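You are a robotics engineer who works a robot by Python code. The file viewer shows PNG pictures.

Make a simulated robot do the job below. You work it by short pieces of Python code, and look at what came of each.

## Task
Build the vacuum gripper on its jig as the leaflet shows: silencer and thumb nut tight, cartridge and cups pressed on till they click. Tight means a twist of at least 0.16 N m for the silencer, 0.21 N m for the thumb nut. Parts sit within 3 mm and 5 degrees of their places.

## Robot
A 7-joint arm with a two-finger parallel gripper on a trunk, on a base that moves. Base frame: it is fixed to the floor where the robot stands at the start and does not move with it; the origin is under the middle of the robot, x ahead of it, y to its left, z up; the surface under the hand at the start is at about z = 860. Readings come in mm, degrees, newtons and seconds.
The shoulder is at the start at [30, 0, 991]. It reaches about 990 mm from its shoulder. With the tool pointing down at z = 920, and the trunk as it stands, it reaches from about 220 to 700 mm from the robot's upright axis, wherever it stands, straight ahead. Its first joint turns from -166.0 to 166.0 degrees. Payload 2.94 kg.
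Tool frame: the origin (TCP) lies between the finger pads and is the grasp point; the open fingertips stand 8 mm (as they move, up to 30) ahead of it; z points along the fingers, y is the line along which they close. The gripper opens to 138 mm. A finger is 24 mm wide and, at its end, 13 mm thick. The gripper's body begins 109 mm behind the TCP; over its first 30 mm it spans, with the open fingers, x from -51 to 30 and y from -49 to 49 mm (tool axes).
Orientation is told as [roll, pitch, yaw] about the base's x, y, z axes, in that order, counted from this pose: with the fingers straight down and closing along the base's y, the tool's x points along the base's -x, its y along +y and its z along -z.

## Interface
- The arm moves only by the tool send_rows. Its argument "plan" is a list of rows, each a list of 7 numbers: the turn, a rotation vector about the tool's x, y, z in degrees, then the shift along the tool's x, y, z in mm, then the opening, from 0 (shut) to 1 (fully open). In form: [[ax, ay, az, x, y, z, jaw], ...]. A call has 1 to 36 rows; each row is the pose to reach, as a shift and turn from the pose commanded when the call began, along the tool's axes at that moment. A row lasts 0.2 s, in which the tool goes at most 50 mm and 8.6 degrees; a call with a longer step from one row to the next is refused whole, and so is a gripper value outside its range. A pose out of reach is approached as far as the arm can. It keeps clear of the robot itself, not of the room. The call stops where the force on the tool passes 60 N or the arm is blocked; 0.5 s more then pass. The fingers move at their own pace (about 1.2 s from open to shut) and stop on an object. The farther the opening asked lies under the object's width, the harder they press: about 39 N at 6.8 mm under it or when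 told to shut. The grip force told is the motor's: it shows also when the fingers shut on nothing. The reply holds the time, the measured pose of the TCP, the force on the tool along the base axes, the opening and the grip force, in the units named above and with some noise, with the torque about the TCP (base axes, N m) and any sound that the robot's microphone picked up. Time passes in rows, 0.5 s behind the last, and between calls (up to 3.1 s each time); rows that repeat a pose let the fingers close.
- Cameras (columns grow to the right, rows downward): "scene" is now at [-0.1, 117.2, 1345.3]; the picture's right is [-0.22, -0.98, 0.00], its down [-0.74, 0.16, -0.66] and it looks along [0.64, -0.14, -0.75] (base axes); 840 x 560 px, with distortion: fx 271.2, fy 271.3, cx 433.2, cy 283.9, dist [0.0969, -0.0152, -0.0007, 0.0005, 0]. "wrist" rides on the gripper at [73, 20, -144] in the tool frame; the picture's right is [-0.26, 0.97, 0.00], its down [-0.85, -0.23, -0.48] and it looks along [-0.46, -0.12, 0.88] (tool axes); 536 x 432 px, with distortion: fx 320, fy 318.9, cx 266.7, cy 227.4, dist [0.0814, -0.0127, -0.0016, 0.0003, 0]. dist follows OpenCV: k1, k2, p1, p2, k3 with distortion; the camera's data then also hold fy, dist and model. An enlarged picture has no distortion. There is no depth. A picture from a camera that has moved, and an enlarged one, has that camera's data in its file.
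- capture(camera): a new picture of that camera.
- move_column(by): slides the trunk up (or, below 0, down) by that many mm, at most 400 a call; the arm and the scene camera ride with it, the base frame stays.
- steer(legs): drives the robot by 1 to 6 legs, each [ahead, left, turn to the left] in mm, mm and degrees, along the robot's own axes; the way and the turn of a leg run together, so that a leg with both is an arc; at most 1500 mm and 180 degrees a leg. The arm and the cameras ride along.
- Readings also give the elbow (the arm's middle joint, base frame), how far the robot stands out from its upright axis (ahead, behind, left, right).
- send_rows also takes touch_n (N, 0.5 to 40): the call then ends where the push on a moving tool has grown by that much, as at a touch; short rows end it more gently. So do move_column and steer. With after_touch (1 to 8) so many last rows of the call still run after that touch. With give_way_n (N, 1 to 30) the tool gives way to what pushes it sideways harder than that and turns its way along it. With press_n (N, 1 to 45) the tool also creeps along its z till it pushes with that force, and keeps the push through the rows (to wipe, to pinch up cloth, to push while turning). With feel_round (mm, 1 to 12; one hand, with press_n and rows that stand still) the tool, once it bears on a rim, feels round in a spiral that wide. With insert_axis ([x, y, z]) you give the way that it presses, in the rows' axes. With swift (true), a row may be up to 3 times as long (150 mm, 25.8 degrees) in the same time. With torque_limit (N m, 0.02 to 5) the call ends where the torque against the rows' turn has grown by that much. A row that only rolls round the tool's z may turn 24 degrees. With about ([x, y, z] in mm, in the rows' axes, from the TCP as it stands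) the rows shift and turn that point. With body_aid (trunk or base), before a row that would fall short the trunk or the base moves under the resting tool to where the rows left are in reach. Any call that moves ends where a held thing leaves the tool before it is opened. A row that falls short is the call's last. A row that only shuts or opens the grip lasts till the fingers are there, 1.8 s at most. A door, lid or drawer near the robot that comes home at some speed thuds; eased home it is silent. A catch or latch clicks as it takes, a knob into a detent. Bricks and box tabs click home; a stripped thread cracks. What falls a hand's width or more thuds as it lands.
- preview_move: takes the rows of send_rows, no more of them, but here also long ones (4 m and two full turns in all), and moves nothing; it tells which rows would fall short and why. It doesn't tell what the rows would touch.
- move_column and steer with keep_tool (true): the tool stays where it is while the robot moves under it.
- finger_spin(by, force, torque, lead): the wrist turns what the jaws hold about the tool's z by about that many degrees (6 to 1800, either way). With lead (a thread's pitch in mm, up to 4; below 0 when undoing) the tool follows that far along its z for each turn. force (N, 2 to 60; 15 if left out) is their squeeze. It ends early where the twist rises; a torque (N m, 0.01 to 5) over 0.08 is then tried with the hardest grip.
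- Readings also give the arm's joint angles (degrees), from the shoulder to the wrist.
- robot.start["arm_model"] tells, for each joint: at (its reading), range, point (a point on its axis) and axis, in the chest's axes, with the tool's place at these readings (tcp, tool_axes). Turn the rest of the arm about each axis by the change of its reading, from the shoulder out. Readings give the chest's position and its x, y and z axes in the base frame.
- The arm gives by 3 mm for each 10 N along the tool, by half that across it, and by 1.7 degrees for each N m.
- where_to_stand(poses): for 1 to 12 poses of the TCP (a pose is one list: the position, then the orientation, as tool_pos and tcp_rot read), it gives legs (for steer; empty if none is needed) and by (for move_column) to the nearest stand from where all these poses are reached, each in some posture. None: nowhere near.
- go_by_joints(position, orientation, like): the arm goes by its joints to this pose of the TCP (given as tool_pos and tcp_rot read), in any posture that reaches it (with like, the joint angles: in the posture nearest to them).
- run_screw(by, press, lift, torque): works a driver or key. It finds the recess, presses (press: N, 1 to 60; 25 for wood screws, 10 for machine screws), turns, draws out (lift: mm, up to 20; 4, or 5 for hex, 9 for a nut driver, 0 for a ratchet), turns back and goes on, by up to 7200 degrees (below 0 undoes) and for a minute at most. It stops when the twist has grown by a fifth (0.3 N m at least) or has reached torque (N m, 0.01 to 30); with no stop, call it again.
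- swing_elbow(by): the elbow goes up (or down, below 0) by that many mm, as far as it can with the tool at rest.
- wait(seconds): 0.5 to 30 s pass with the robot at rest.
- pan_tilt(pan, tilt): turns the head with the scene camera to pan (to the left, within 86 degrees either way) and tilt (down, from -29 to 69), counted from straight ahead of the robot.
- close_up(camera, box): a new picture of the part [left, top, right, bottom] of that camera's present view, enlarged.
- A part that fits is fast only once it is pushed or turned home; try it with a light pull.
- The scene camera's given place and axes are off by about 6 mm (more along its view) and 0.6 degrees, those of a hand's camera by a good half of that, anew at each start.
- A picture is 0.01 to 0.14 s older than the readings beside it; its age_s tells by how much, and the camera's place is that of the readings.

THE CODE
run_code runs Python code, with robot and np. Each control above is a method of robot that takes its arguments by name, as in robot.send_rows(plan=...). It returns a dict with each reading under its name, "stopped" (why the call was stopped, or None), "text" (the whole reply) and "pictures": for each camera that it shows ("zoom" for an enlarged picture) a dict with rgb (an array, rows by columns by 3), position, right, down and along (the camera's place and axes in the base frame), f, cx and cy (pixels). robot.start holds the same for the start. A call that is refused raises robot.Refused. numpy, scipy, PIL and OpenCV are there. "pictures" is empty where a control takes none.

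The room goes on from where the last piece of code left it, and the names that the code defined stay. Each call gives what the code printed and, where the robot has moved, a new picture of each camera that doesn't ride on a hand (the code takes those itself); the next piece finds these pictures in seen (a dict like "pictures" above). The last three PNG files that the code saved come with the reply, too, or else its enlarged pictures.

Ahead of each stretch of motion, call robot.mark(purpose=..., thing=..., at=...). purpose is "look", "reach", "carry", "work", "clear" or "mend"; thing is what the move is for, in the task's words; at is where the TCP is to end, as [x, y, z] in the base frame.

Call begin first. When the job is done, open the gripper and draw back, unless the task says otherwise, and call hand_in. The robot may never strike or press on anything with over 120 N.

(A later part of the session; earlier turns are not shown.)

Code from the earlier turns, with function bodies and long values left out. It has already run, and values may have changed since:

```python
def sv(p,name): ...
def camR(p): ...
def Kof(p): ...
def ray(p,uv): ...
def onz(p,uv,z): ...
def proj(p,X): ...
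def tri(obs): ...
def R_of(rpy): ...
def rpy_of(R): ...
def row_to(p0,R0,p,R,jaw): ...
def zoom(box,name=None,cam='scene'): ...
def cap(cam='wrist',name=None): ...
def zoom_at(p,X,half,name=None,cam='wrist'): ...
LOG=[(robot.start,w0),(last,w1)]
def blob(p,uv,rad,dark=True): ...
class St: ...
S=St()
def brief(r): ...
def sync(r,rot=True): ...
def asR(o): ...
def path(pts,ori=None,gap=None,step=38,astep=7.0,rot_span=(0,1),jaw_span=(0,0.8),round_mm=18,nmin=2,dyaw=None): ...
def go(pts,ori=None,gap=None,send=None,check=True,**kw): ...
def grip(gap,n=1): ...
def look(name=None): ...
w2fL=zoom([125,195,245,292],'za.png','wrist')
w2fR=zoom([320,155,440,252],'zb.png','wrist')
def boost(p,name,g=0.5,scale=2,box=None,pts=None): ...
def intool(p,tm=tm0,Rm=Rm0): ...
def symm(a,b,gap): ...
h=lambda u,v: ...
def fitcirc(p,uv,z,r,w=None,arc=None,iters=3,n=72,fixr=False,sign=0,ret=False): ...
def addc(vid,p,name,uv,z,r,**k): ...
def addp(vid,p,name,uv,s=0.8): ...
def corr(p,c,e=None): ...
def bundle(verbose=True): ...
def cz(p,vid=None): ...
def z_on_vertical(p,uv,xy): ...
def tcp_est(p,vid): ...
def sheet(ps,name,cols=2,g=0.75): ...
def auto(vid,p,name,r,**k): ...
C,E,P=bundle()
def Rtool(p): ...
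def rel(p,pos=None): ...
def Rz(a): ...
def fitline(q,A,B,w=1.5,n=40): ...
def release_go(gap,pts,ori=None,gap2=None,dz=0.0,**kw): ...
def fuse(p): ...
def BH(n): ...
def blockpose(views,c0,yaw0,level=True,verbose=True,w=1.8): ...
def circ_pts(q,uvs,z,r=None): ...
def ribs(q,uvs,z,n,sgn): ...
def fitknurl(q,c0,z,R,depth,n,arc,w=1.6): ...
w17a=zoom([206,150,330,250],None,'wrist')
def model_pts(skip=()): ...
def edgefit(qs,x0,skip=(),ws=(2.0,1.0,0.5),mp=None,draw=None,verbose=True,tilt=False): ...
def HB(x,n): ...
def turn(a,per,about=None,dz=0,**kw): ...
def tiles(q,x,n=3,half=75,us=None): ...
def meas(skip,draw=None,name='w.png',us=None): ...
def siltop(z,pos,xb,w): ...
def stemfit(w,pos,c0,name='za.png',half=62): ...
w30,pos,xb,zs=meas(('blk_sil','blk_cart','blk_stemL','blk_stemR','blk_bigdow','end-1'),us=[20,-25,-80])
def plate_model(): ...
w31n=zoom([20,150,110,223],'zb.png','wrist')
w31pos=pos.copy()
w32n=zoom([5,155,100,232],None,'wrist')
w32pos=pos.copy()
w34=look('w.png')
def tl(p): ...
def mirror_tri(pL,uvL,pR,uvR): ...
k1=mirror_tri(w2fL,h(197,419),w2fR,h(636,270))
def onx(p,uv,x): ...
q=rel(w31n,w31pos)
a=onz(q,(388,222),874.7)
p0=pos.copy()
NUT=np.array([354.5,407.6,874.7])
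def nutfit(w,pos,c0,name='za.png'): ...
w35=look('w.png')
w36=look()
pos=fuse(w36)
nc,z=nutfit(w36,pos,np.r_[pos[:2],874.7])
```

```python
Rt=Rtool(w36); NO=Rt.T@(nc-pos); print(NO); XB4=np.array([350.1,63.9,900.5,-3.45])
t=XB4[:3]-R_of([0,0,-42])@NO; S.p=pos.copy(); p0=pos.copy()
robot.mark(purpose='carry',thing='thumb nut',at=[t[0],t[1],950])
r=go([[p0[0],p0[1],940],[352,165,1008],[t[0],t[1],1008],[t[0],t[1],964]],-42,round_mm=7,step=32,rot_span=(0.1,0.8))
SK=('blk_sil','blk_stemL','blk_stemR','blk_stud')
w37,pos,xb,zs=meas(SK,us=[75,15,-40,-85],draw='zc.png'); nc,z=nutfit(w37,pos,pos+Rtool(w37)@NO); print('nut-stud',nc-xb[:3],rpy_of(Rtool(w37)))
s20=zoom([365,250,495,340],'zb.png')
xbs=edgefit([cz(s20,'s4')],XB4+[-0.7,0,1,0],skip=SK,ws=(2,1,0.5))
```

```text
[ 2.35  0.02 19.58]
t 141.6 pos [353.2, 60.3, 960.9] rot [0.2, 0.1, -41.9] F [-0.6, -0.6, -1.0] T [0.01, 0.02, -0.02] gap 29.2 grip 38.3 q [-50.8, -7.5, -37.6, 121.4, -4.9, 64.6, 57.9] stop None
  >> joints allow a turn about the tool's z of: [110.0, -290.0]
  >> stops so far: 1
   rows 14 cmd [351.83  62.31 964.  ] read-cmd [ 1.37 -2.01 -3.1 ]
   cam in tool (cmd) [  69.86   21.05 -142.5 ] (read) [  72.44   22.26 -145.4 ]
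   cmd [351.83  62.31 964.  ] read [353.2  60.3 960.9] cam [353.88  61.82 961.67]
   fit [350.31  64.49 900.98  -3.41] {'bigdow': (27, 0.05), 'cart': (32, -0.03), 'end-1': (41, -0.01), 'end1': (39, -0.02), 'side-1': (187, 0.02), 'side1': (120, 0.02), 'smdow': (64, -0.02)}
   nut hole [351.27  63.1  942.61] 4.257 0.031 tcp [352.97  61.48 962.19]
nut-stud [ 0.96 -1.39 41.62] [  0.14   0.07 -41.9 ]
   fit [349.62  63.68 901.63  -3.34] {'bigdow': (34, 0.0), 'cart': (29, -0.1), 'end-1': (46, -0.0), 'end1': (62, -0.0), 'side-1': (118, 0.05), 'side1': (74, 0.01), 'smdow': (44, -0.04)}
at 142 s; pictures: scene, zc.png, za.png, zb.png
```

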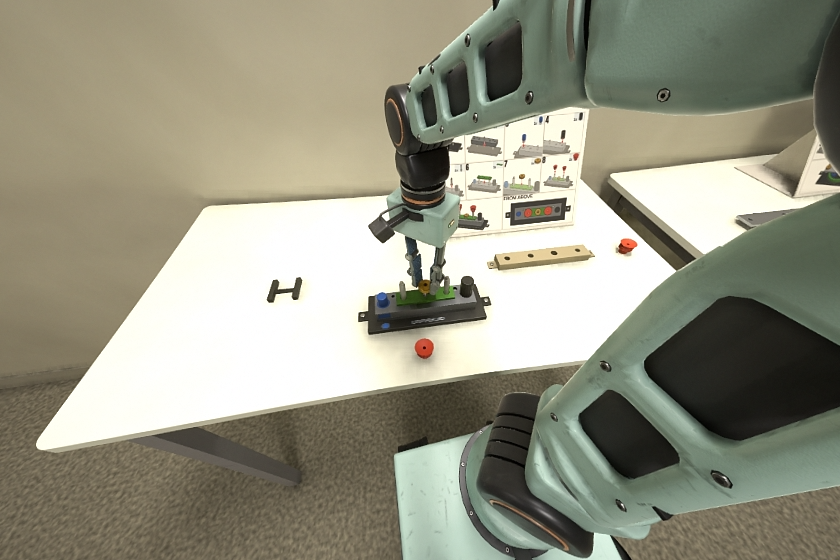

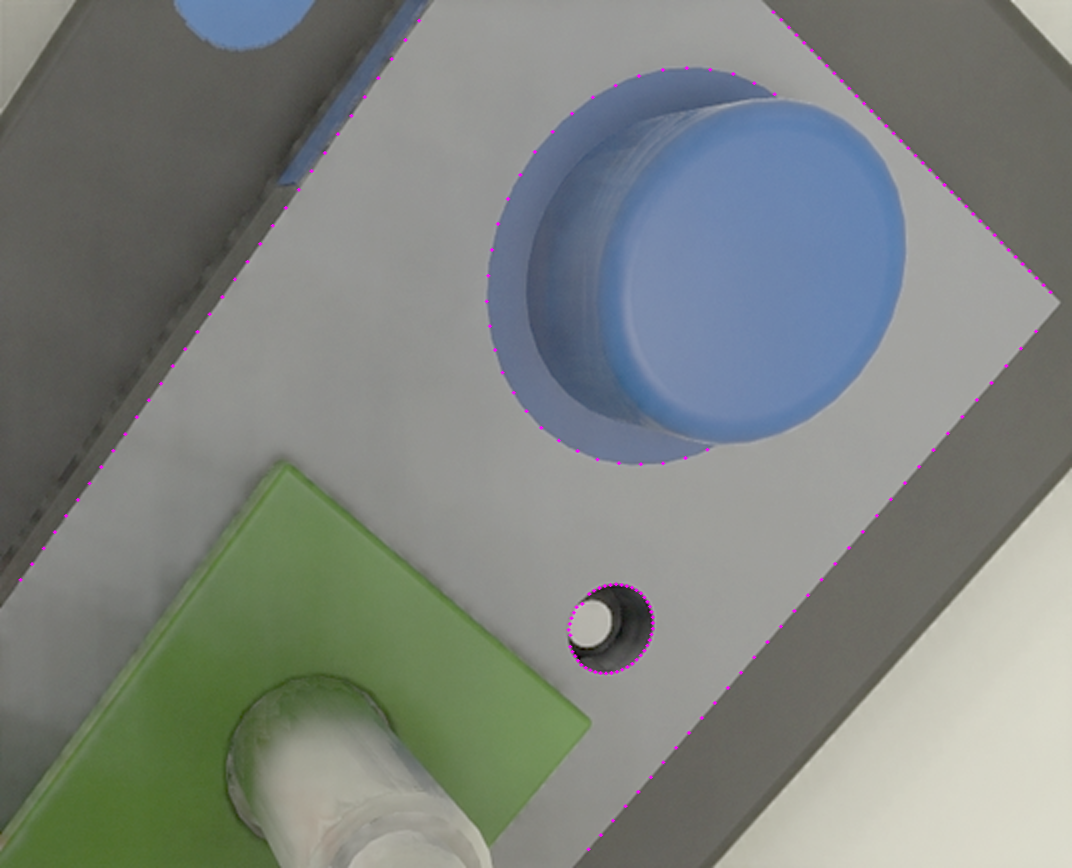

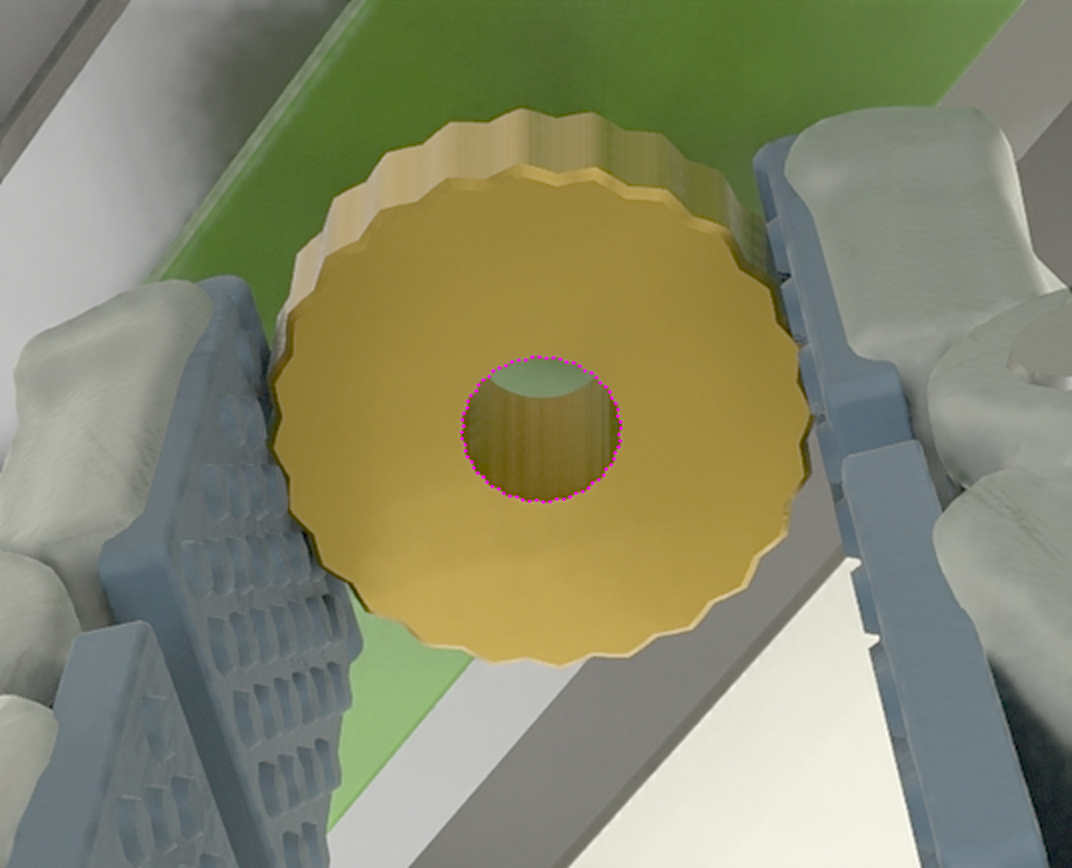

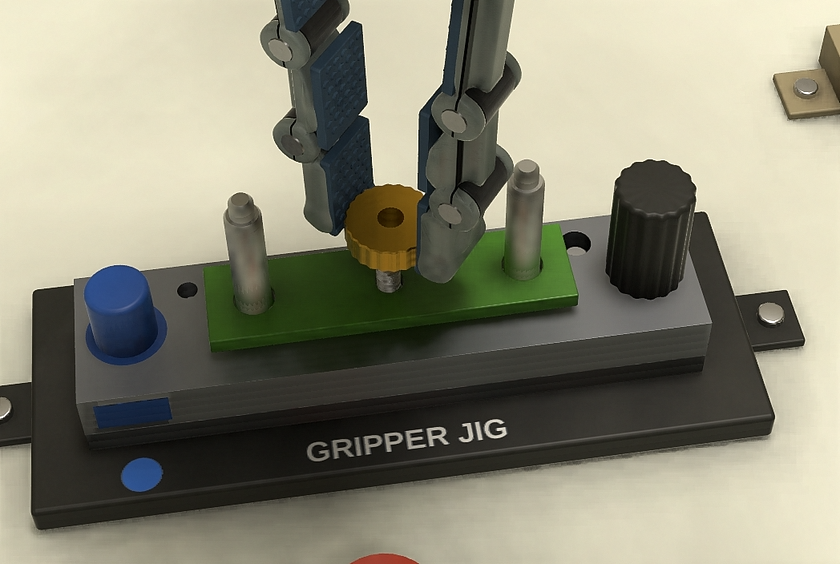

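```python
def inblock(q,x):
    R=Rz(x[3]); p=dict(q); p['position']=R.T@(q['position']-x[:3]); p['right'],p['down'],p['along']=(R.T@camR(q)).T; return p
qs=inblock(cz(s20,'s4'),xbs); qw=inblock(rel(z,pos),xb)
us=fitcirc(qs,(391,217.5),41.6,4.25,w=0.8); uw=proj(rel(z,pos),nc)[0]; X,res=tri([(qs,us[0]),(qw,uw)]); print(us,X,res,Rz(xb[3])@X)
d=-(nc-xb[:3]+Rz(xb[3])@X)/2; print(d); assert np.linalg.norm(d[:2])<2.5
S.p=pos.copy(); t=pos+d*[1,1,0]
r=go([[t[0],t[1],960.5],[t[0],t[1],944]],step=1.8,round_mm=0.5,send=dict(touch_n=4))
w38,pos,xb,zs=meas(SK,us=[75,15,-40,-85]); nc,z=nutfit(w38,pos,pos+Rtool(w38)@NO); print('nut-stud',nc-xb[:3],rpy_of(Rtool(w38)))
s21=zoom([365,250,495,340],'zb.png')
```

```text
(array([390.2, 217.1]), array([ 0.78, -1.51, 41.6 ]), np.float64(4.261125521361092), 0.022191592047602793) [ 1.2  -1.54 41.1 ] [0.02, 0.02] [ 1.1  -1.61 41.1 ]
[ -1.03   1.5  -41.36]
t 144.0 pos [351.4, 62.6, 948.5] rot [0.0, 0.1, -41.9] F [1.9, -0.1, -0.6] T [-0.1, 0.02, -0.03] gap 29.2 grip 38.1 q [-50.7, -6.8, -37.4, 123.0, -4.6, 62.4, 57.9] stop stopped in row 10: the force on the tool changed by as much as was asked; the commanded pose now lies on the row's line, as far along as the tool got
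  >> joints allow a turn about the tool's z of: [110.0, -290.0]
  >> stops so far: 1
  >> stopped in row 10: the force on the tool changed by as much as was asked; the commanded pose now lies on the row's line, as far along as the tool got
   rows 11 cmd [351.4  62.6 948.5] read-cmd [0. 0. 0.]
   cam in tool (cmd) [  70.07   20.88 -146.2 ] (read) [  70.29   21.   -146.08]
   cmd [351.4  62.6 948.5] read [351.4  62.6 948.5] cam [352.96  61.69 950.  ]
   fit [350.34  63.59 900.01  -3.43] {'bigdow': (19, 0.05), 'cart': (33, -0.03), 'end-1': (28, -0.01), 'end1': (35, -0.03), 'side-1': (174, -0.0), 'side1': (146, 0.0), 'smdow': (54, -0.02)}
   nut hole [350.25  63.85 929.42] 4.257 0.039 tcp [351.92  62.3  949.  ]
nut-stud [-0.1   0.26 29.41] [ -0.04   0.01 -41.92]
at 144 s; pictures: scene, w.png, za.png, zb.png
```

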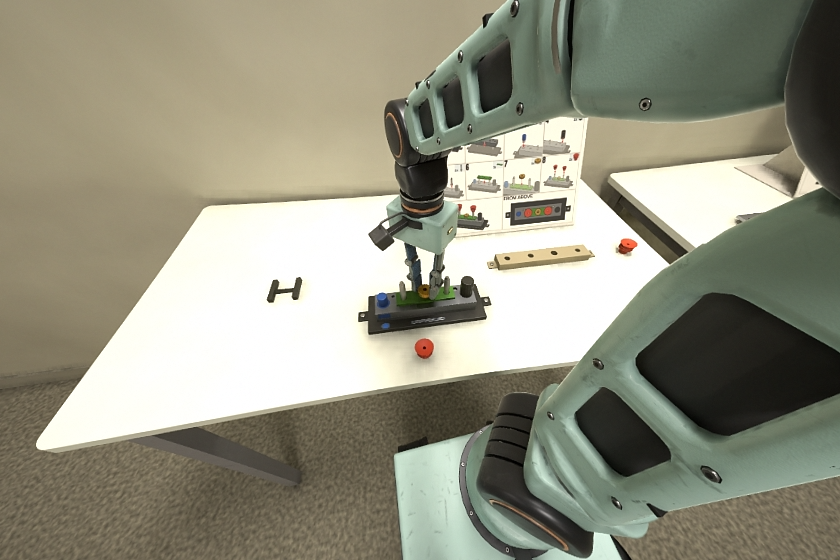

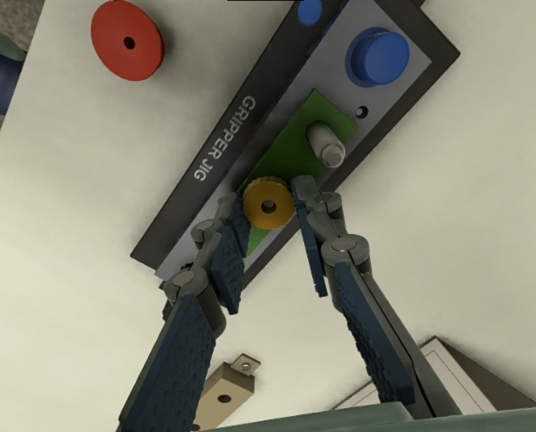

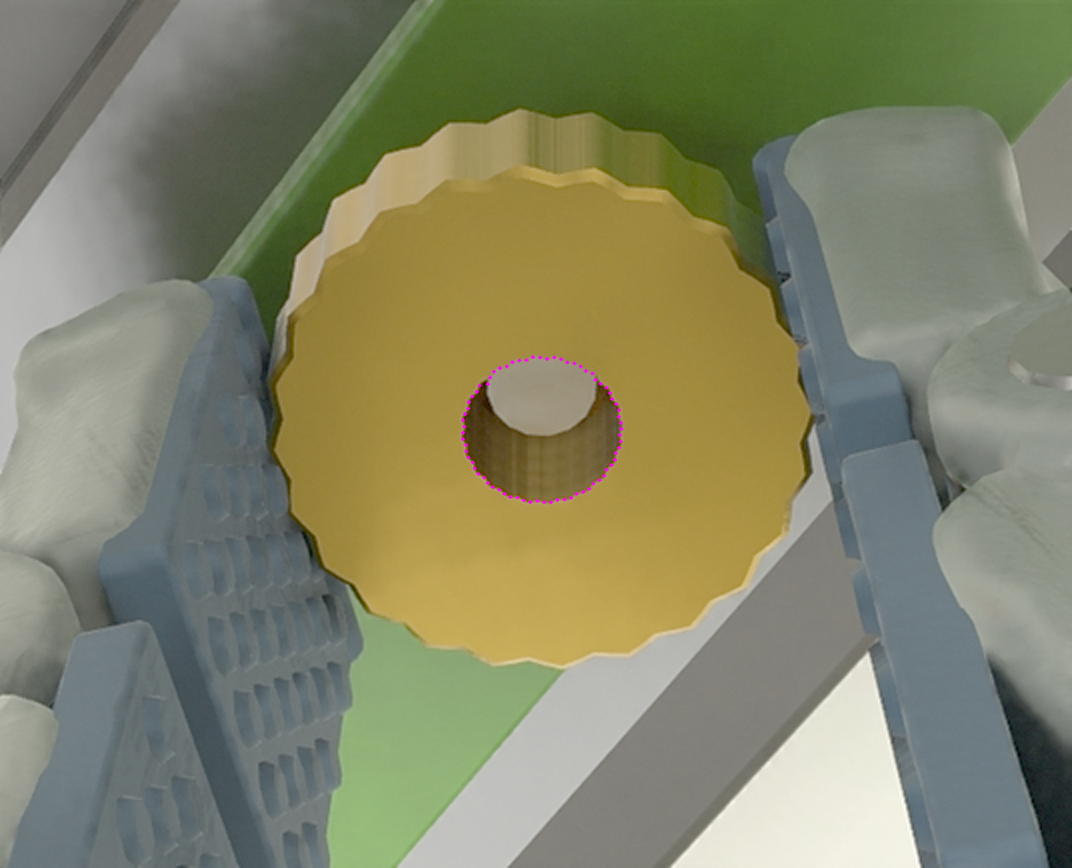

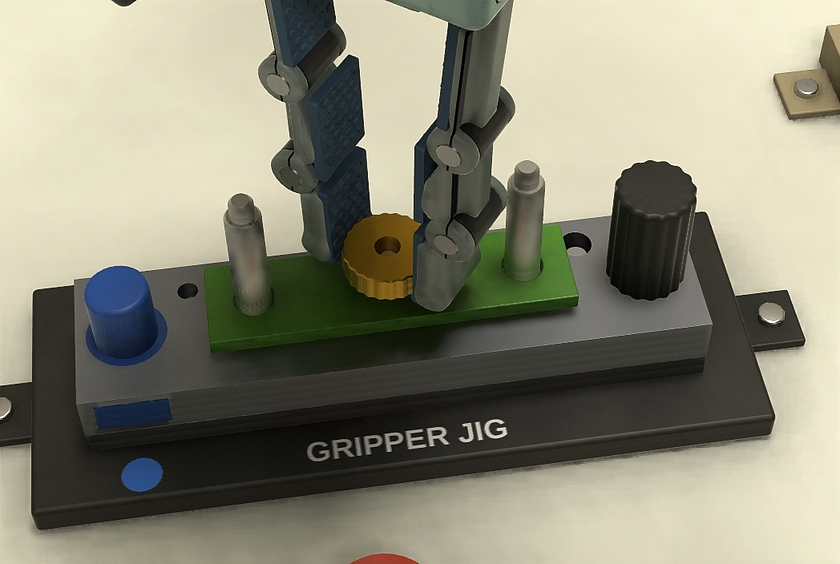

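```python
def nutheight(name='zb.png',h0=28):
    s=zoom([365,250,495,340],name); x=edgefit([cz(s,'s4')],XB4+[-0.5,-0.2,1.1,0.1],skip=SK,ws=(1.5,0.8,0.5),verbose=False); q=inblock(cz(s,'s4'),x)
    u=fitcirc(q,proj(q,[0,0,h0])[0],h0,4.25,w=1.3,arc=(90,270),fixr=True,iters=4); X=z_on_vertical(q,u[0],[0,0]); print('   nut top over block',X,round(u[3],3),'block',x); return X[2]
hn=nutheight(h0=29)
robot.mark(purpose='work',thing='thumb nut',at=[350,64,944])
r=turn(101,14.5,about=[2.25,0,0],press_n=5,torque_limit=0.14)
w39,pos,xb,zs=meas(SK,us=[75,15,-40,-85]); nc,z=nutfit(w39,pos,pos+Rtool(w39)@NO); print('nut-stud',nc-xb[:3],'tcp-stud',pos-xb[:3],rpy_of(Rtool(w39)))
```

```text
nut top over block [ 0.    0.01 28.93] 0.021 block [349.32  63.63 901.54  -3.37]
t 146.0 pos [347.6, 63.4, 948.4] rot [0.1, 0.3, -142.7] F [2.2, -2.4, 2.3] T [-0.09, -0.17, 0.03] gap 29.2 grip 38.2 q [-38.3, -6.7, -25.6, 123.8, -3.3, 61.9, 157.6] stop None
  >> joints allow a turn about the tool's z of: [10.0, -360.0]
  >> stops so far: 1
   cam in tool (cmd) [  74.1    22.3  -145.08] (read) [  74.1    22.3  -145.08]
   cmd [347.6  63.4 948.4] read [347.6  63.4 948.4] cam [348.7   62.87 948.72]
   fit [349.65  64.39 899.93  -3.47] {'bigdow': (74, -0.0), 'cart': (33, -0.07), 'end-1': (37, 0.01), 'end1': (38, -0.04), 'side-1': (93, 0.03), 'side1': (173, 0.02), 'smdow': (59, -0.02)}
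   nut hole [349.87  64.51 928.94] 4.252 0.047 tcp [347.97  63.22 948.51]
nut-stud [ 0.22  0.12 29.  ] tcp-stud [-1.68 -1.17 48.57] [   0.12    0.34 -142.88]
at 146 s; pictures: scene, zb.png, w.png, za.png
```

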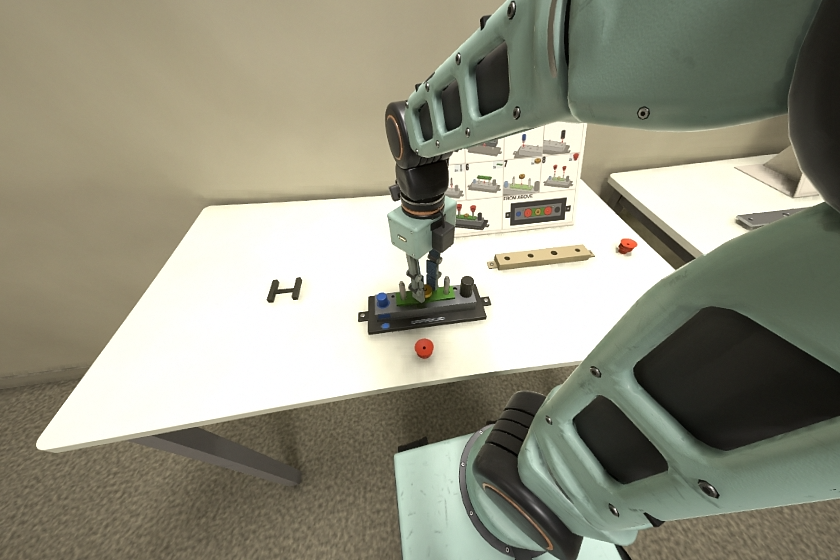

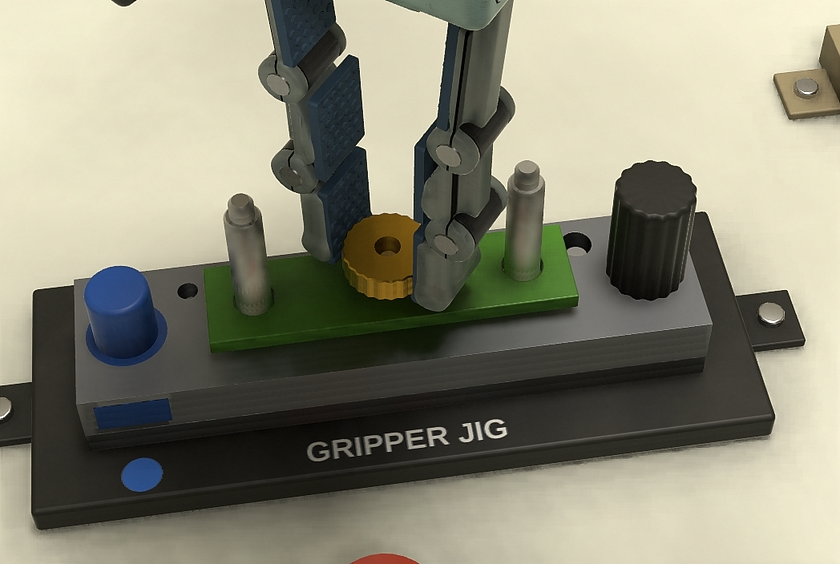

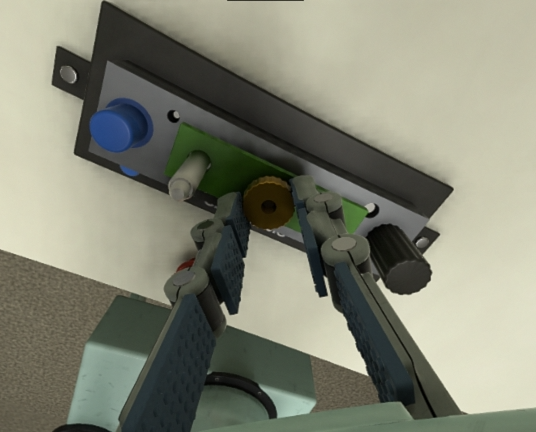

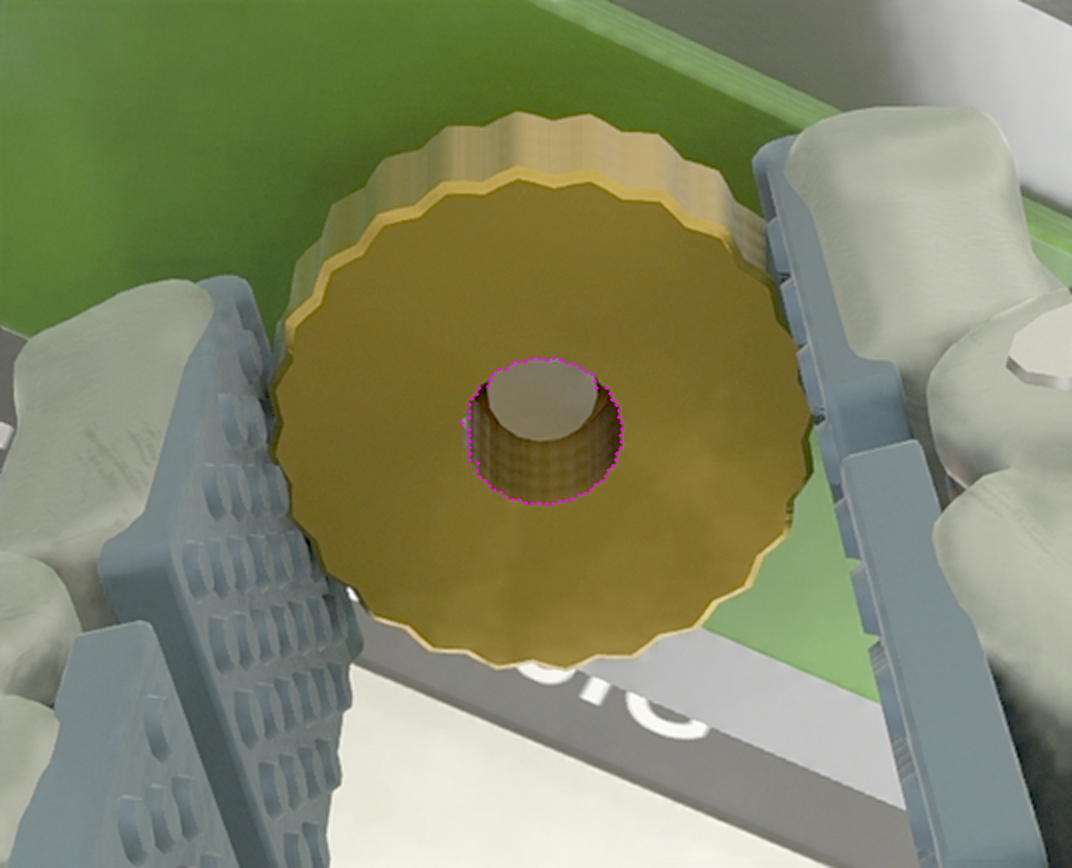

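```python
JO=37/138
def back(a,d=(0,0,0),n=5):
    d=Rtool(LOG[-1][1]).T@np.array(d,float)
    rows=[[0,0,0,0,0,0,JO]]+[[0,0,-a*(i+1)/n]+list(d*(i+1)/n)+[JO] for i in range(n)]
    r=robot.send_rows(plan=[[float(v) for v in x] for x in rows]); S.jaw=JO; S.last=r; brief(r); sync(r); return r
r=back(105,(2.0,0.8,0))
w40,pos,xb,zs=meas(SK,us=[75,15,-40,-85]); print('tcp-stud',pos-xb[:3],rpy_of(Rtool(w40))); hn=nutheight(h0=hn-0.4)
```

```text
t 148.3 pos [349.6, 65.1, 947.5] rot [0.4, 0.1, -37.9] F [-0.4, 0.5, -0.5] T [0.01, -0.01, 0.03] gap 37.1 grip 0.0 q [-42.8, -6.5, -30.0, 123.6, -3.3, 61.8, 52.7] stop None
  >> joints allow a turn about the tool's z of: [120.0, -290.0]
  >> stops so far: 1
   cam in tool (cmd) [  70.73   19.27 -145.45] (read) [  70.73   19.27 -145.45]
   cmd [349.6  65.1 947.5] read [349.6  65.1 947.5] cam [349.87  63.73 948.2 ]
   fit [350.15  64.15 900.32  -3.39] {'bigdow': (30, 0.07), 'cart': (33, -0.03), 'end-1': (18, -0.0), 'end1': (38, 0.0), 'side-1': (165, 0.0), 'side1': (136, 0.01), 'smdow': (46, -0.01)}
tcp-stud [-0.45  0.49 47.41] [  0.44   0.12 -37.79]
   nut top over block [ 0.    0.03 28.6 ] 0.024 block [349.26  63.72 901.61  -3.37]
at 148 s; pictures: scene, w.png, zb.png
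```

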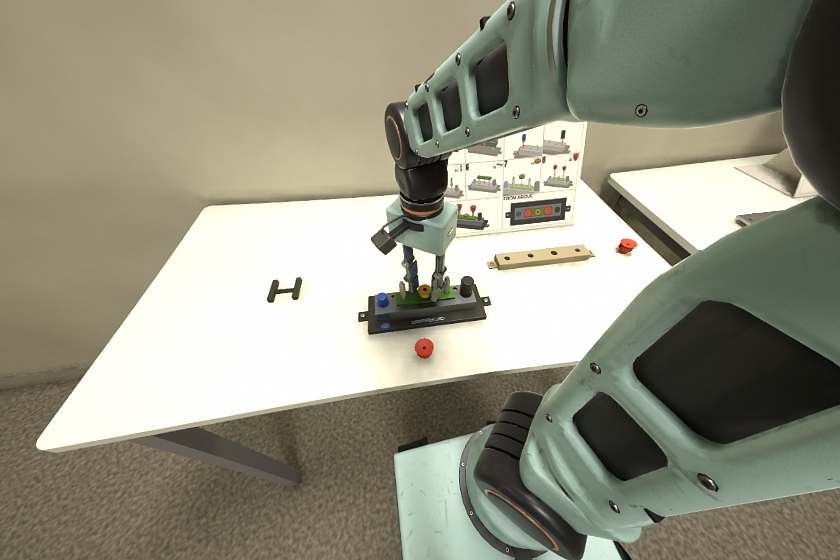

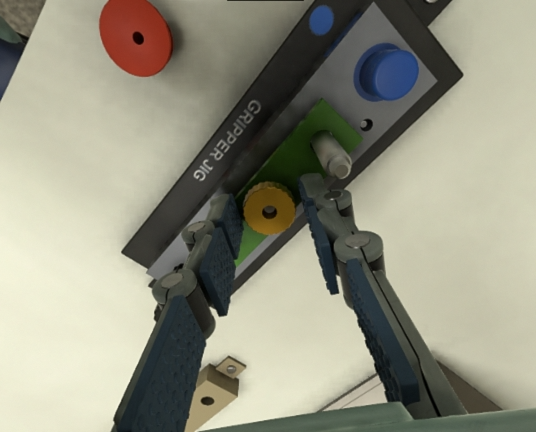

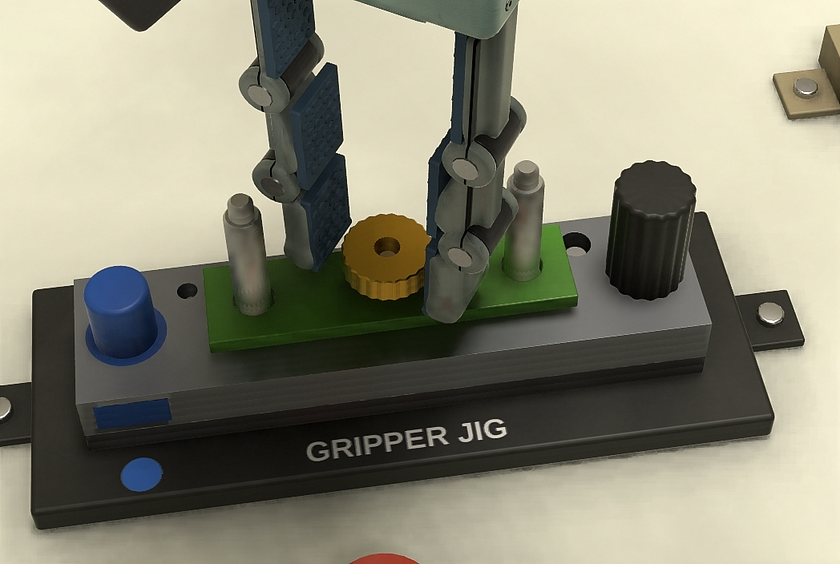

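```python
JG=26.4/138; HS=[28.93,hn]
def one(r): print('  t',r['clock'],r['tool_pos'],r['tcp_rot'],'F',r['force'],'T',r['ft_torque'],'gap',r['finger_gap'],r['grasp_force'],'q1',r['joint angles'][0],'q7',r['joint angles'][6],r.get("joints allow a turn about the tool's z of"),r['stopped'],[l for l in r['text'].split('\n') if 'heard' in l])
def stroke(a=105,n=5,dz=0.37,lim=0.13,jg=None):
    jg=jg or JG; rows=[[0,0,0,0,0,0,jg]]+[[0,0,a*(i+1)/n,0,0,dz*(i+1)/n,jg] for i in range(n)]
    r=robot.send_rows(plan=rows,torque_limit=lim); S.jaw=jg; S.last=r; sync(r); one(r); return r
def back(a,d=(0,0,0),n=5):
    d=R_of(S.last['tcp_rot']).T@np.array(d,float)
    rows=[[0,0,0,0,0,0,JO]]+[[0,0,-a*(i+1)/n]+list(d*(i+1)/n)+[JO] for i in range(n)]
    r=robot.send_rows(plan=[[float(v) for v in x] for x in rows]); S.jaw=JO; S.last=r; one(r); sync(r); return r
for k in range(4):
    r=stroke()
    if r['stopped']: break
    r=back(105,(0.3,-0.3,0) if k==0 else (0,0,0))
    if r['stopped']: break
    hn=nutheight(h0=hn-0.37); HS.append(hn)
w41,pos,xb,zs=meas(SK,us=[75,15,-40,-85]); print('tcp-stud',pos-xb[:3],rpy_of(Rtool(w41)),np.array(HS))
```

```text
t 150.2 [349.5, 64.6, 947.6] [0.0, 0.6, -143.1] F [3.3, 0.8, 0.6] T [0.01, -0.06, 0.06] gap 29.7 15.1 q1 -36.8 q7 157.2 [10.0, -360.0] None []
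  t 152.1 [348.3, 64.6, 946.3] [0.4, 0.0, -37.8] F [-0.4, 0.7, 0.5] T [-0.01, -0.03, 0.02] gap 37.1 0.1 q1 -46.6 q7 53.3 [120.0, -290.0] None []
   nut top over block [ 0.    0.03 28.22] 0.025 block [348.87  63.52 901.65  -3.55]
  t 154.1 [350.8, 64.8, 945.9] [0.0, 0.4, -143.1] F [3.3, -1.0, -0.1] T [-0.05, -0.14, 0.01] gap 29.0 11.0 q1 -34.9 q7 157.2 [10.0, -360.0] None []
  t 156.0 [350.3, 64.5, 945.8] [0.4, 0.0, -37.8] F [-0.2, 0.7, 0.4] T [-0.01, -0.01, -0.02] gap 36.8 0.0 q1 -44.9 q7 53.1 [120.0, -290.0] None []
   nut top over block [ 0.    0.03 27.88] 0.027 block [348.88  63.57 901.61  -3.54]
  t 158.0 [350.6, 64.7, 945.4] [0.0, 0.0, -143.4] F [-0.9, -2.9, 1.2] T [-0.02, 0.03, 0.01] gap 29.7 15.0 q1 -33.6 q7 157.4 [10.0, -360.0] None []
  t 160.0 [350.4, 64.8, 945.5] [0.2, 0.0, -37.7] F [-1.0, 0.6, 0.2] T [0.03, 0.02, -0.01] gap 37.1 0.1 q1 -43.7 q7 52.9 [120.0, -290.0] None []
   nut top over block [ 0.    0.02 27.48] 0.022 block [348.91  63.47 901.64  -3.55]
  t 162.0 [349.1, 64.4, 946.4] [-0.2, 0.3, -143.2] F [0.9, 0.7, 0.8] T [0.04, 0.04, 0.05] gap 29.5 11.0 q1 -32.5 q7 156.7 [10.0, -360.0] None []
  t 164.0 [350.2, 64.9, 945.5] [0.5, 0.3, -37.8] F [-0.4, -0.1, -0.1] T [0.01, -0.02, 0.01] gap 36.9 0.2 q1 -43.1 q7 52.4 [120.0, -290.0] None []
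   nut top over block [ 0.    0.03 27.14] 0.024 block [348.94  63.55 901.62  -3.55]
   cam in tool (cmd) [  72.4    20.36 -144.75] (read) [  72.4    20.36 -144.75]
   cmd [350.2  64.9 945.5] read [350.2  64.9 945.5] cam [349.29  64.87 945.56]
   fit [349.81  64.13 900.4   -3.66] {'bigdow': (18, -0.06), 'cart': (32, -0.03), 'end-1': (27, -0.01), 'end1': (36, -0.02), 'side-1': (163, 0.02), 'side1': (141, 0.0), 'smdow': (45, -0.01)}
tcp-stud [ 0.09  0.76 45.12] [  0.33   0.33 -37.88] [28.93 28.6  28.22 27.88 27.48 27.14]
at 164 s; pictures: scene, zb.png, w.png
```

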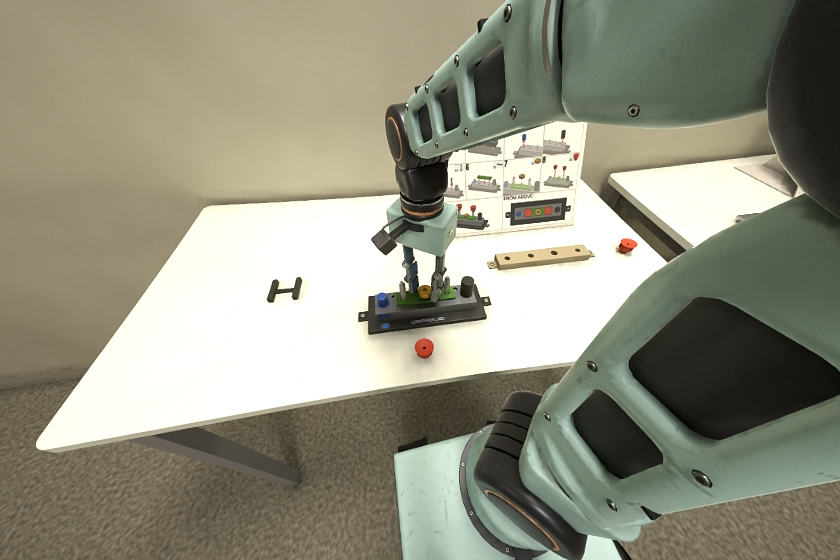

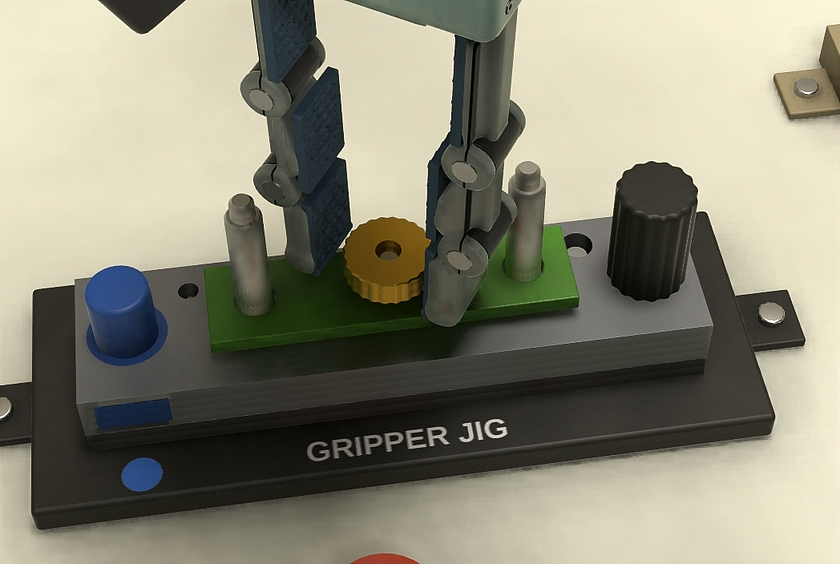

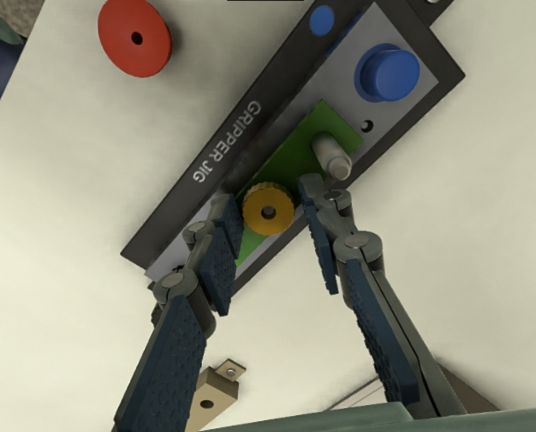

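```python
for k in range(11):
    if S.last["joints allow a turn about the tool's z of"][0]<110: print('little room'); break
    r=stroke(n=5 if hn>25.5 else (7 if hn>24.7 else 11),dz=0.34)
    if r['stopped']: break
    r=back(105,(0,-0.3,0) if k==0 else (0,0,0))
    if r['stopped']: break
    hn=nutheight(h0=hn-0.37); HS.append(hn)
    if HS[-2]-HS[-1]<0.22: print('no advance'); break
w42,pos,xb,zs=meas(SK,us=[75,15,-40,-85]); print('tcp-stud',pos-xb[:3],rpy_of(Rtool(w42)),np.array(HS)); s22=zoom([365,250,495,340],'zb.png')
nc,z=nutfit(w42,pos,xb[:3]+[0,0,hn-0.2])
```

```text
t 165.8 [350.4, 64.6, 945.2] [0.0, 0.4, -143.1] F [2.9, -0.6, 0.2] T [0.01, -0.04, 0.0] gap 29.9 15.0 q1 -39.0 q7 157.7 [10.0, -360.0] None []
  t 167.8 [350.4, 63.8, 944.5] [0.4, 0.2, -38.1] F [0.1, -0.1, -0.8] T [-0.01, 0.02, 0.0] gap 36.9 0.0 q1 -42.9 q7 52.8 [120.0, -290.0] None []
   nut top over block [ 0.    0.03 26.75] 0.033 block [349.07  63.65 901.65  -3.56]
  t 169.7 [350.7, 64.1, 944.3] [0.0, 0.4, -143.1] F [-0.3, -1.0, 0.2] T [0.02, 0.01, 0.01] gap 29.2 11.0 q1 -38.2 q7 157.6 [10.0, -360.0] None []
  t 171.5 [350.6, 64.1, 945.0] [0.4, 0.1, -37.9] F [-0.3, 0.0, 0.2] T [-0.02, 0.02, 0.03] gap 37.0 0.1 q1 -42.2 q7 52.6 [120.0, -290.0] None []
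   nut top over block [ 0.    0.02 26.4 ] 0.019 block [349.09  63.67 901.58  -3.56]
  t 173.4 [350.7, 64.0, 944.5] [-0.1, 0.3, -143.2] F [0.9, -0.2, 0.5] T [-0.01, 0.0, 0.04] gap 29.6 15.4 q1 -36.6 q7 157.3 [10.0, -360.0] None []
  t 175.3 [350.3, 65.0, 944.7] [0.2, 0.2, -37.9] F [0.7, -1.5, -0.2] T [0.01, 0.0, 0.0] gap 37.4 0.2 q1 -46.1 q7 53.0 [120.0, -290.0] None []
   nut top over block [ 0.    0.02 26.06] 0.035 block [349.2   63.78 901.53  -3.55]
  t 177.3 [350.2, 65.1, 944.5] [-0.2, 0.3, -143.0] F [-0.8, 0.2, 0.1] T [0.01, 0.02, 0.02] gap 29.2 10.8 q1 -34.8 q7 156.7 [10.0, -360.0] None []
  t 179.2 [350.7, 65.3, 944.6] [0.4, 0.2, -37.9] F [0.0, 0.5, 0.5] T [-0.05, 0.01, 0.01] gap 36.7 0.1 q1 -43.9 q7 52.7 [120.0, -290.0] None []
   nut top over block [ 0.    0.03 25.69] 0.023 block [349.2   63.77 901.55  -3.56]
  t 181.6 [349.0, 63.9, 945.5] [-0.1, 0.2, -142.9] F [-0.4, 0.5, -3.2] T [-0.01, -0.01, -0.06] gap 30.0 14.8 q1 -33.0 q7 156.5 [10.0, -360.0] None []
  t 183.5 [348.7, 62.9, 946.4] [0.2, 0.1, -37.9] F [-0.4, 0.1, 0.7] T [0.0, -0.02, -0.03] gap 37.1 0.1 q1 -43.2 q7 52.9 [120.0, -290.0] None []
   nut top over block [ 0.    0.02 25.26] 0.041 block [349.01  63.66 901.66  -3.58]
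  t 186.2 [349.1, 63.0, 946.0] [0.1, 0.4, -142.8] F [0.7, -0.2, 3.8] T [-0.01, 0.01, -0.02] gap 29.2 11.3 q1 -32.2 q7 156.3 [10.0, -360.0] None []
  t 188.1 [348.6, 64.3, 945.3] [0.4, 0.2, -37.8] F [-0.4, 0.1, -1.1] T [0.01, 0.03, 0.01] gap 36.9 0.0 q1 -41.5 q7 52.0 [120.0, -290.0] None []
   nut top over block [ 0.    0.01 24.97] 0.041 block [348.94  63.48 901.61  -3.54]
  t 190.3 [348.7, 64.3, 943.0] [0.0, 0.2, -143.2] F [-0.9, -1.5, -0.1] T [-0.04, 0.05, -0.01] gap 30.0 14.9 q1 -37.3 q7 157.4 [10.0, -360.0] None []
  t 192.2 [349.0, 64.7, 943.3] [0.4, -0.1, -37.8] F [-1.3, -0.5, -0.1] T [0.01, -0.03, -0.02] gap 37.4 0.0 q1 -41.2 q7 52.5 [120.0, -290.0] None []
   nut top over block [-0.   -0.   24.73] 0.075 block [348.89  63.75 901.63  -3.6 ]
  t 194.4 [349.1, 64.7, 943.0] [0.2, 0.1, -142.9] F [0.5, -0.3, 0.2] T [0.0, -0.02, 0.0] gap 29.0 11.1 q1 -36.1 q7 157.2 [10.0, -360.0] None []
  t 196.3 [349.0, 63.8, 942.1] [0.3, 0.3, -37.9] F [0.6, -0.1, -0.2] T [0.03, -0.03, -0.01] gap 36.8 0.1 q1 -46.5 q7 52.8 [120.0, -290.0] None []
   nut top over block [ 0.    0.02 24.84] 0.103 block [349.02  63.73 901.65  -3.6 ]
no advance
   cam in tool (cmd) [  70.46   22.41 -144.72] (read) [  70.46   22.41 -144.72]
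   cmd [349.   63.8 942.1] read [349.   63.8 942.1] cam [351.49  64.26 942.29]
   fit [349.51  64.09 899.9   -3.59] {'bigdow': (31, 0.02), 'cart': (32, -0.04), 'end-1': (19, -0.02), 'end1': (35, -0.02), 'side-1': (152, 0.02), 'side1': (140, 0.0), 'smdow': (45, -0.02)}
tcp-stud [ 0.32 -0.14 42.26] [  0.22   0.18 -37.81] [28.93 28.6  28.22 27.88 27.48 27.14 26.75 26.4  26.06 25.69 25.26 24.97 24.73 24.84]
   nut hole [349.7   64.05 924.54] 3.924 0.126 tcp [349.83  63.95 942.16]
at 196 s; pictures: scene, w.png, zb.png, za.png
```

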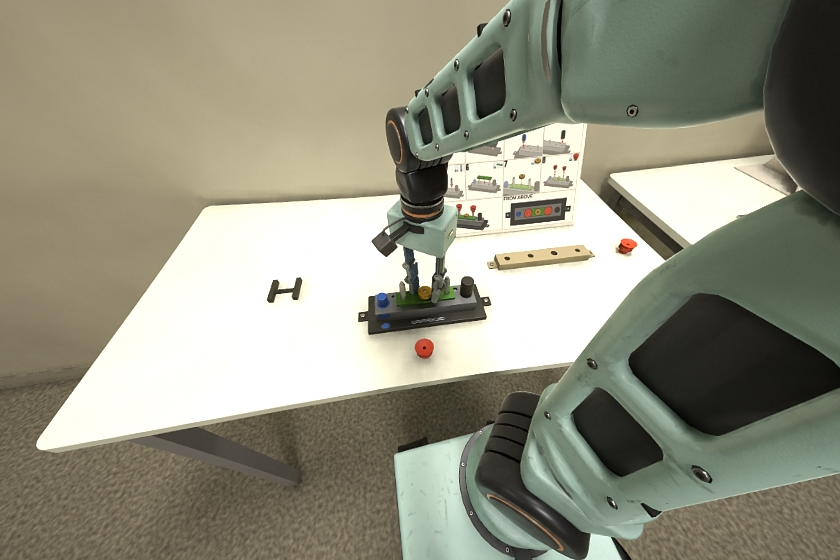

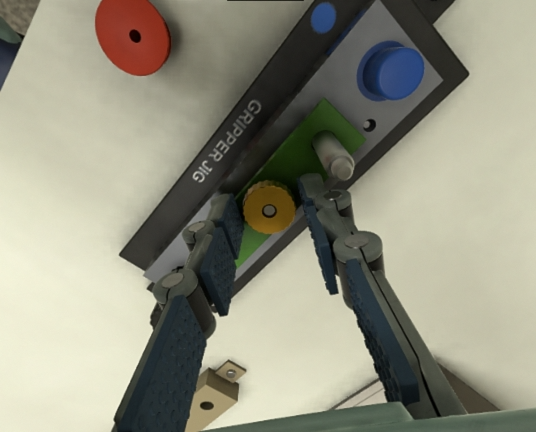

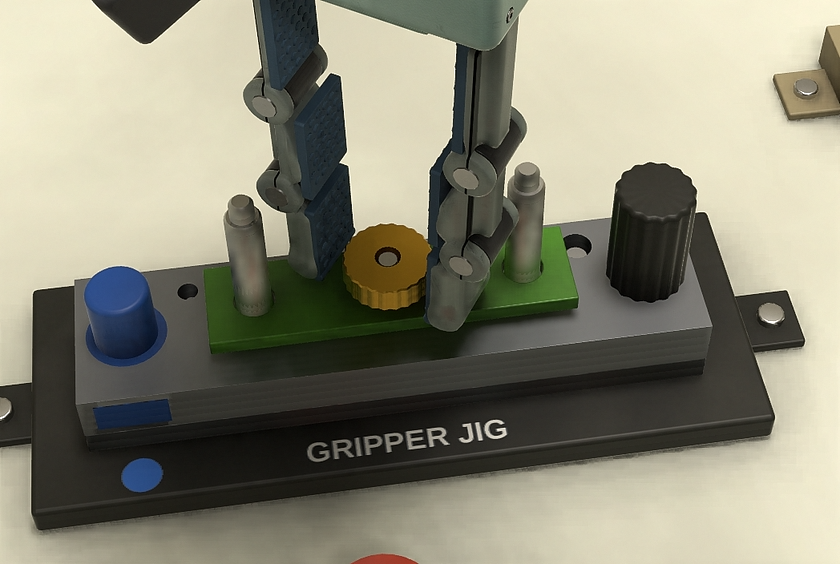

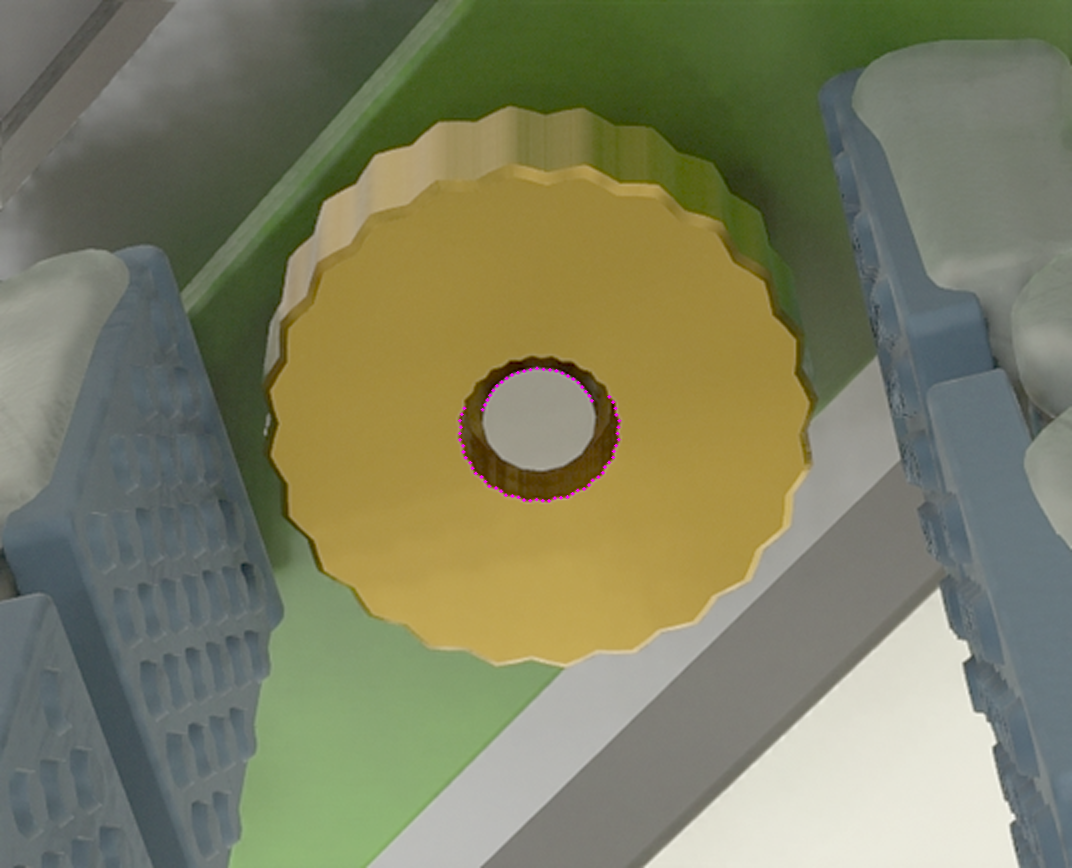

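```python
def nutheight(name='zb.png',h0=24.2):
    s=zoom([365,250,495,340],name); x=edgefit([cz(s,'s4')],XB4+[-1,-0.2,1.1,-0.1],skip=SK,ws=(1.5,0.8,0.5),verbose=False); q=inblock(cz(s,'s4'),x)
    u=fitcirc(q,proj(q,[0,0,h0])[0],h0,4.25,w=0.8,fixr=True,iters=4,sign=1); X=z_on_vertical(q,u[0],[0,0]); print('   nut top over block',X,round(u[3],3),'block',x); return X[2]
hn=nutheight()
r=stroke(n=17,dz=0.2,lim=0.12,jg=25.8/138); print(r['text'])
```

```text
nut top over block [ 0.    0.02 24.17] 0.042 block [349.01  63.73 901.65  -3.6 ]
  t 201.1 [350.1, 63.5, 943.1] [0.1, 0.3, -125.3] F [-0.7, 0.2, -0.4] T [0.01, 0.04, -0.07] gap 30.1 18.8 q1 -36.8 q7 139.3 [20.0, -360.0] stopped in row 16: the torque grew by the amount asked; the commanded pose is now the measured one []
clock: 201.1
tool_pos: [350.1, 63.5, 943.1]
tcp_rot: [0.1, 0.3, -125.3]
force: [-0.7, 0.2, -0.4]
ft_torque: [0.01, 0.04, -0.07]
finger_gap: 30.1
grasp_force: 18.8
joint angles: [-36.8, -5.8, -24.6, 124.2, -2.6, 60.9, 139.3]
elbow: [33.5, -16.7, 1354.9]
joints allow a turn about the tool's z of: [20.0, -360.0]
trunk travel left (down, up): [-213.0, 241.0]
robot x, y, heading: [1.3, -2.2, 0.3]
stands out: [430.0, 283.0, 283.0, 283.0]
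chest position: [0.2, -0.0, 992.5]
chest axes: [[1.0, 0.0079, 0.0], [-0.0079, 1.0, 0.0], [0.0, 0.0, 1.0]]
head pan, tilt: [-12.6, 48.9]
stops so far: 1
stopped in row 16: the torque grew by the amount asked; the commanded pose is now the measured one
at 201 s; pictures: scene, zb.png
```

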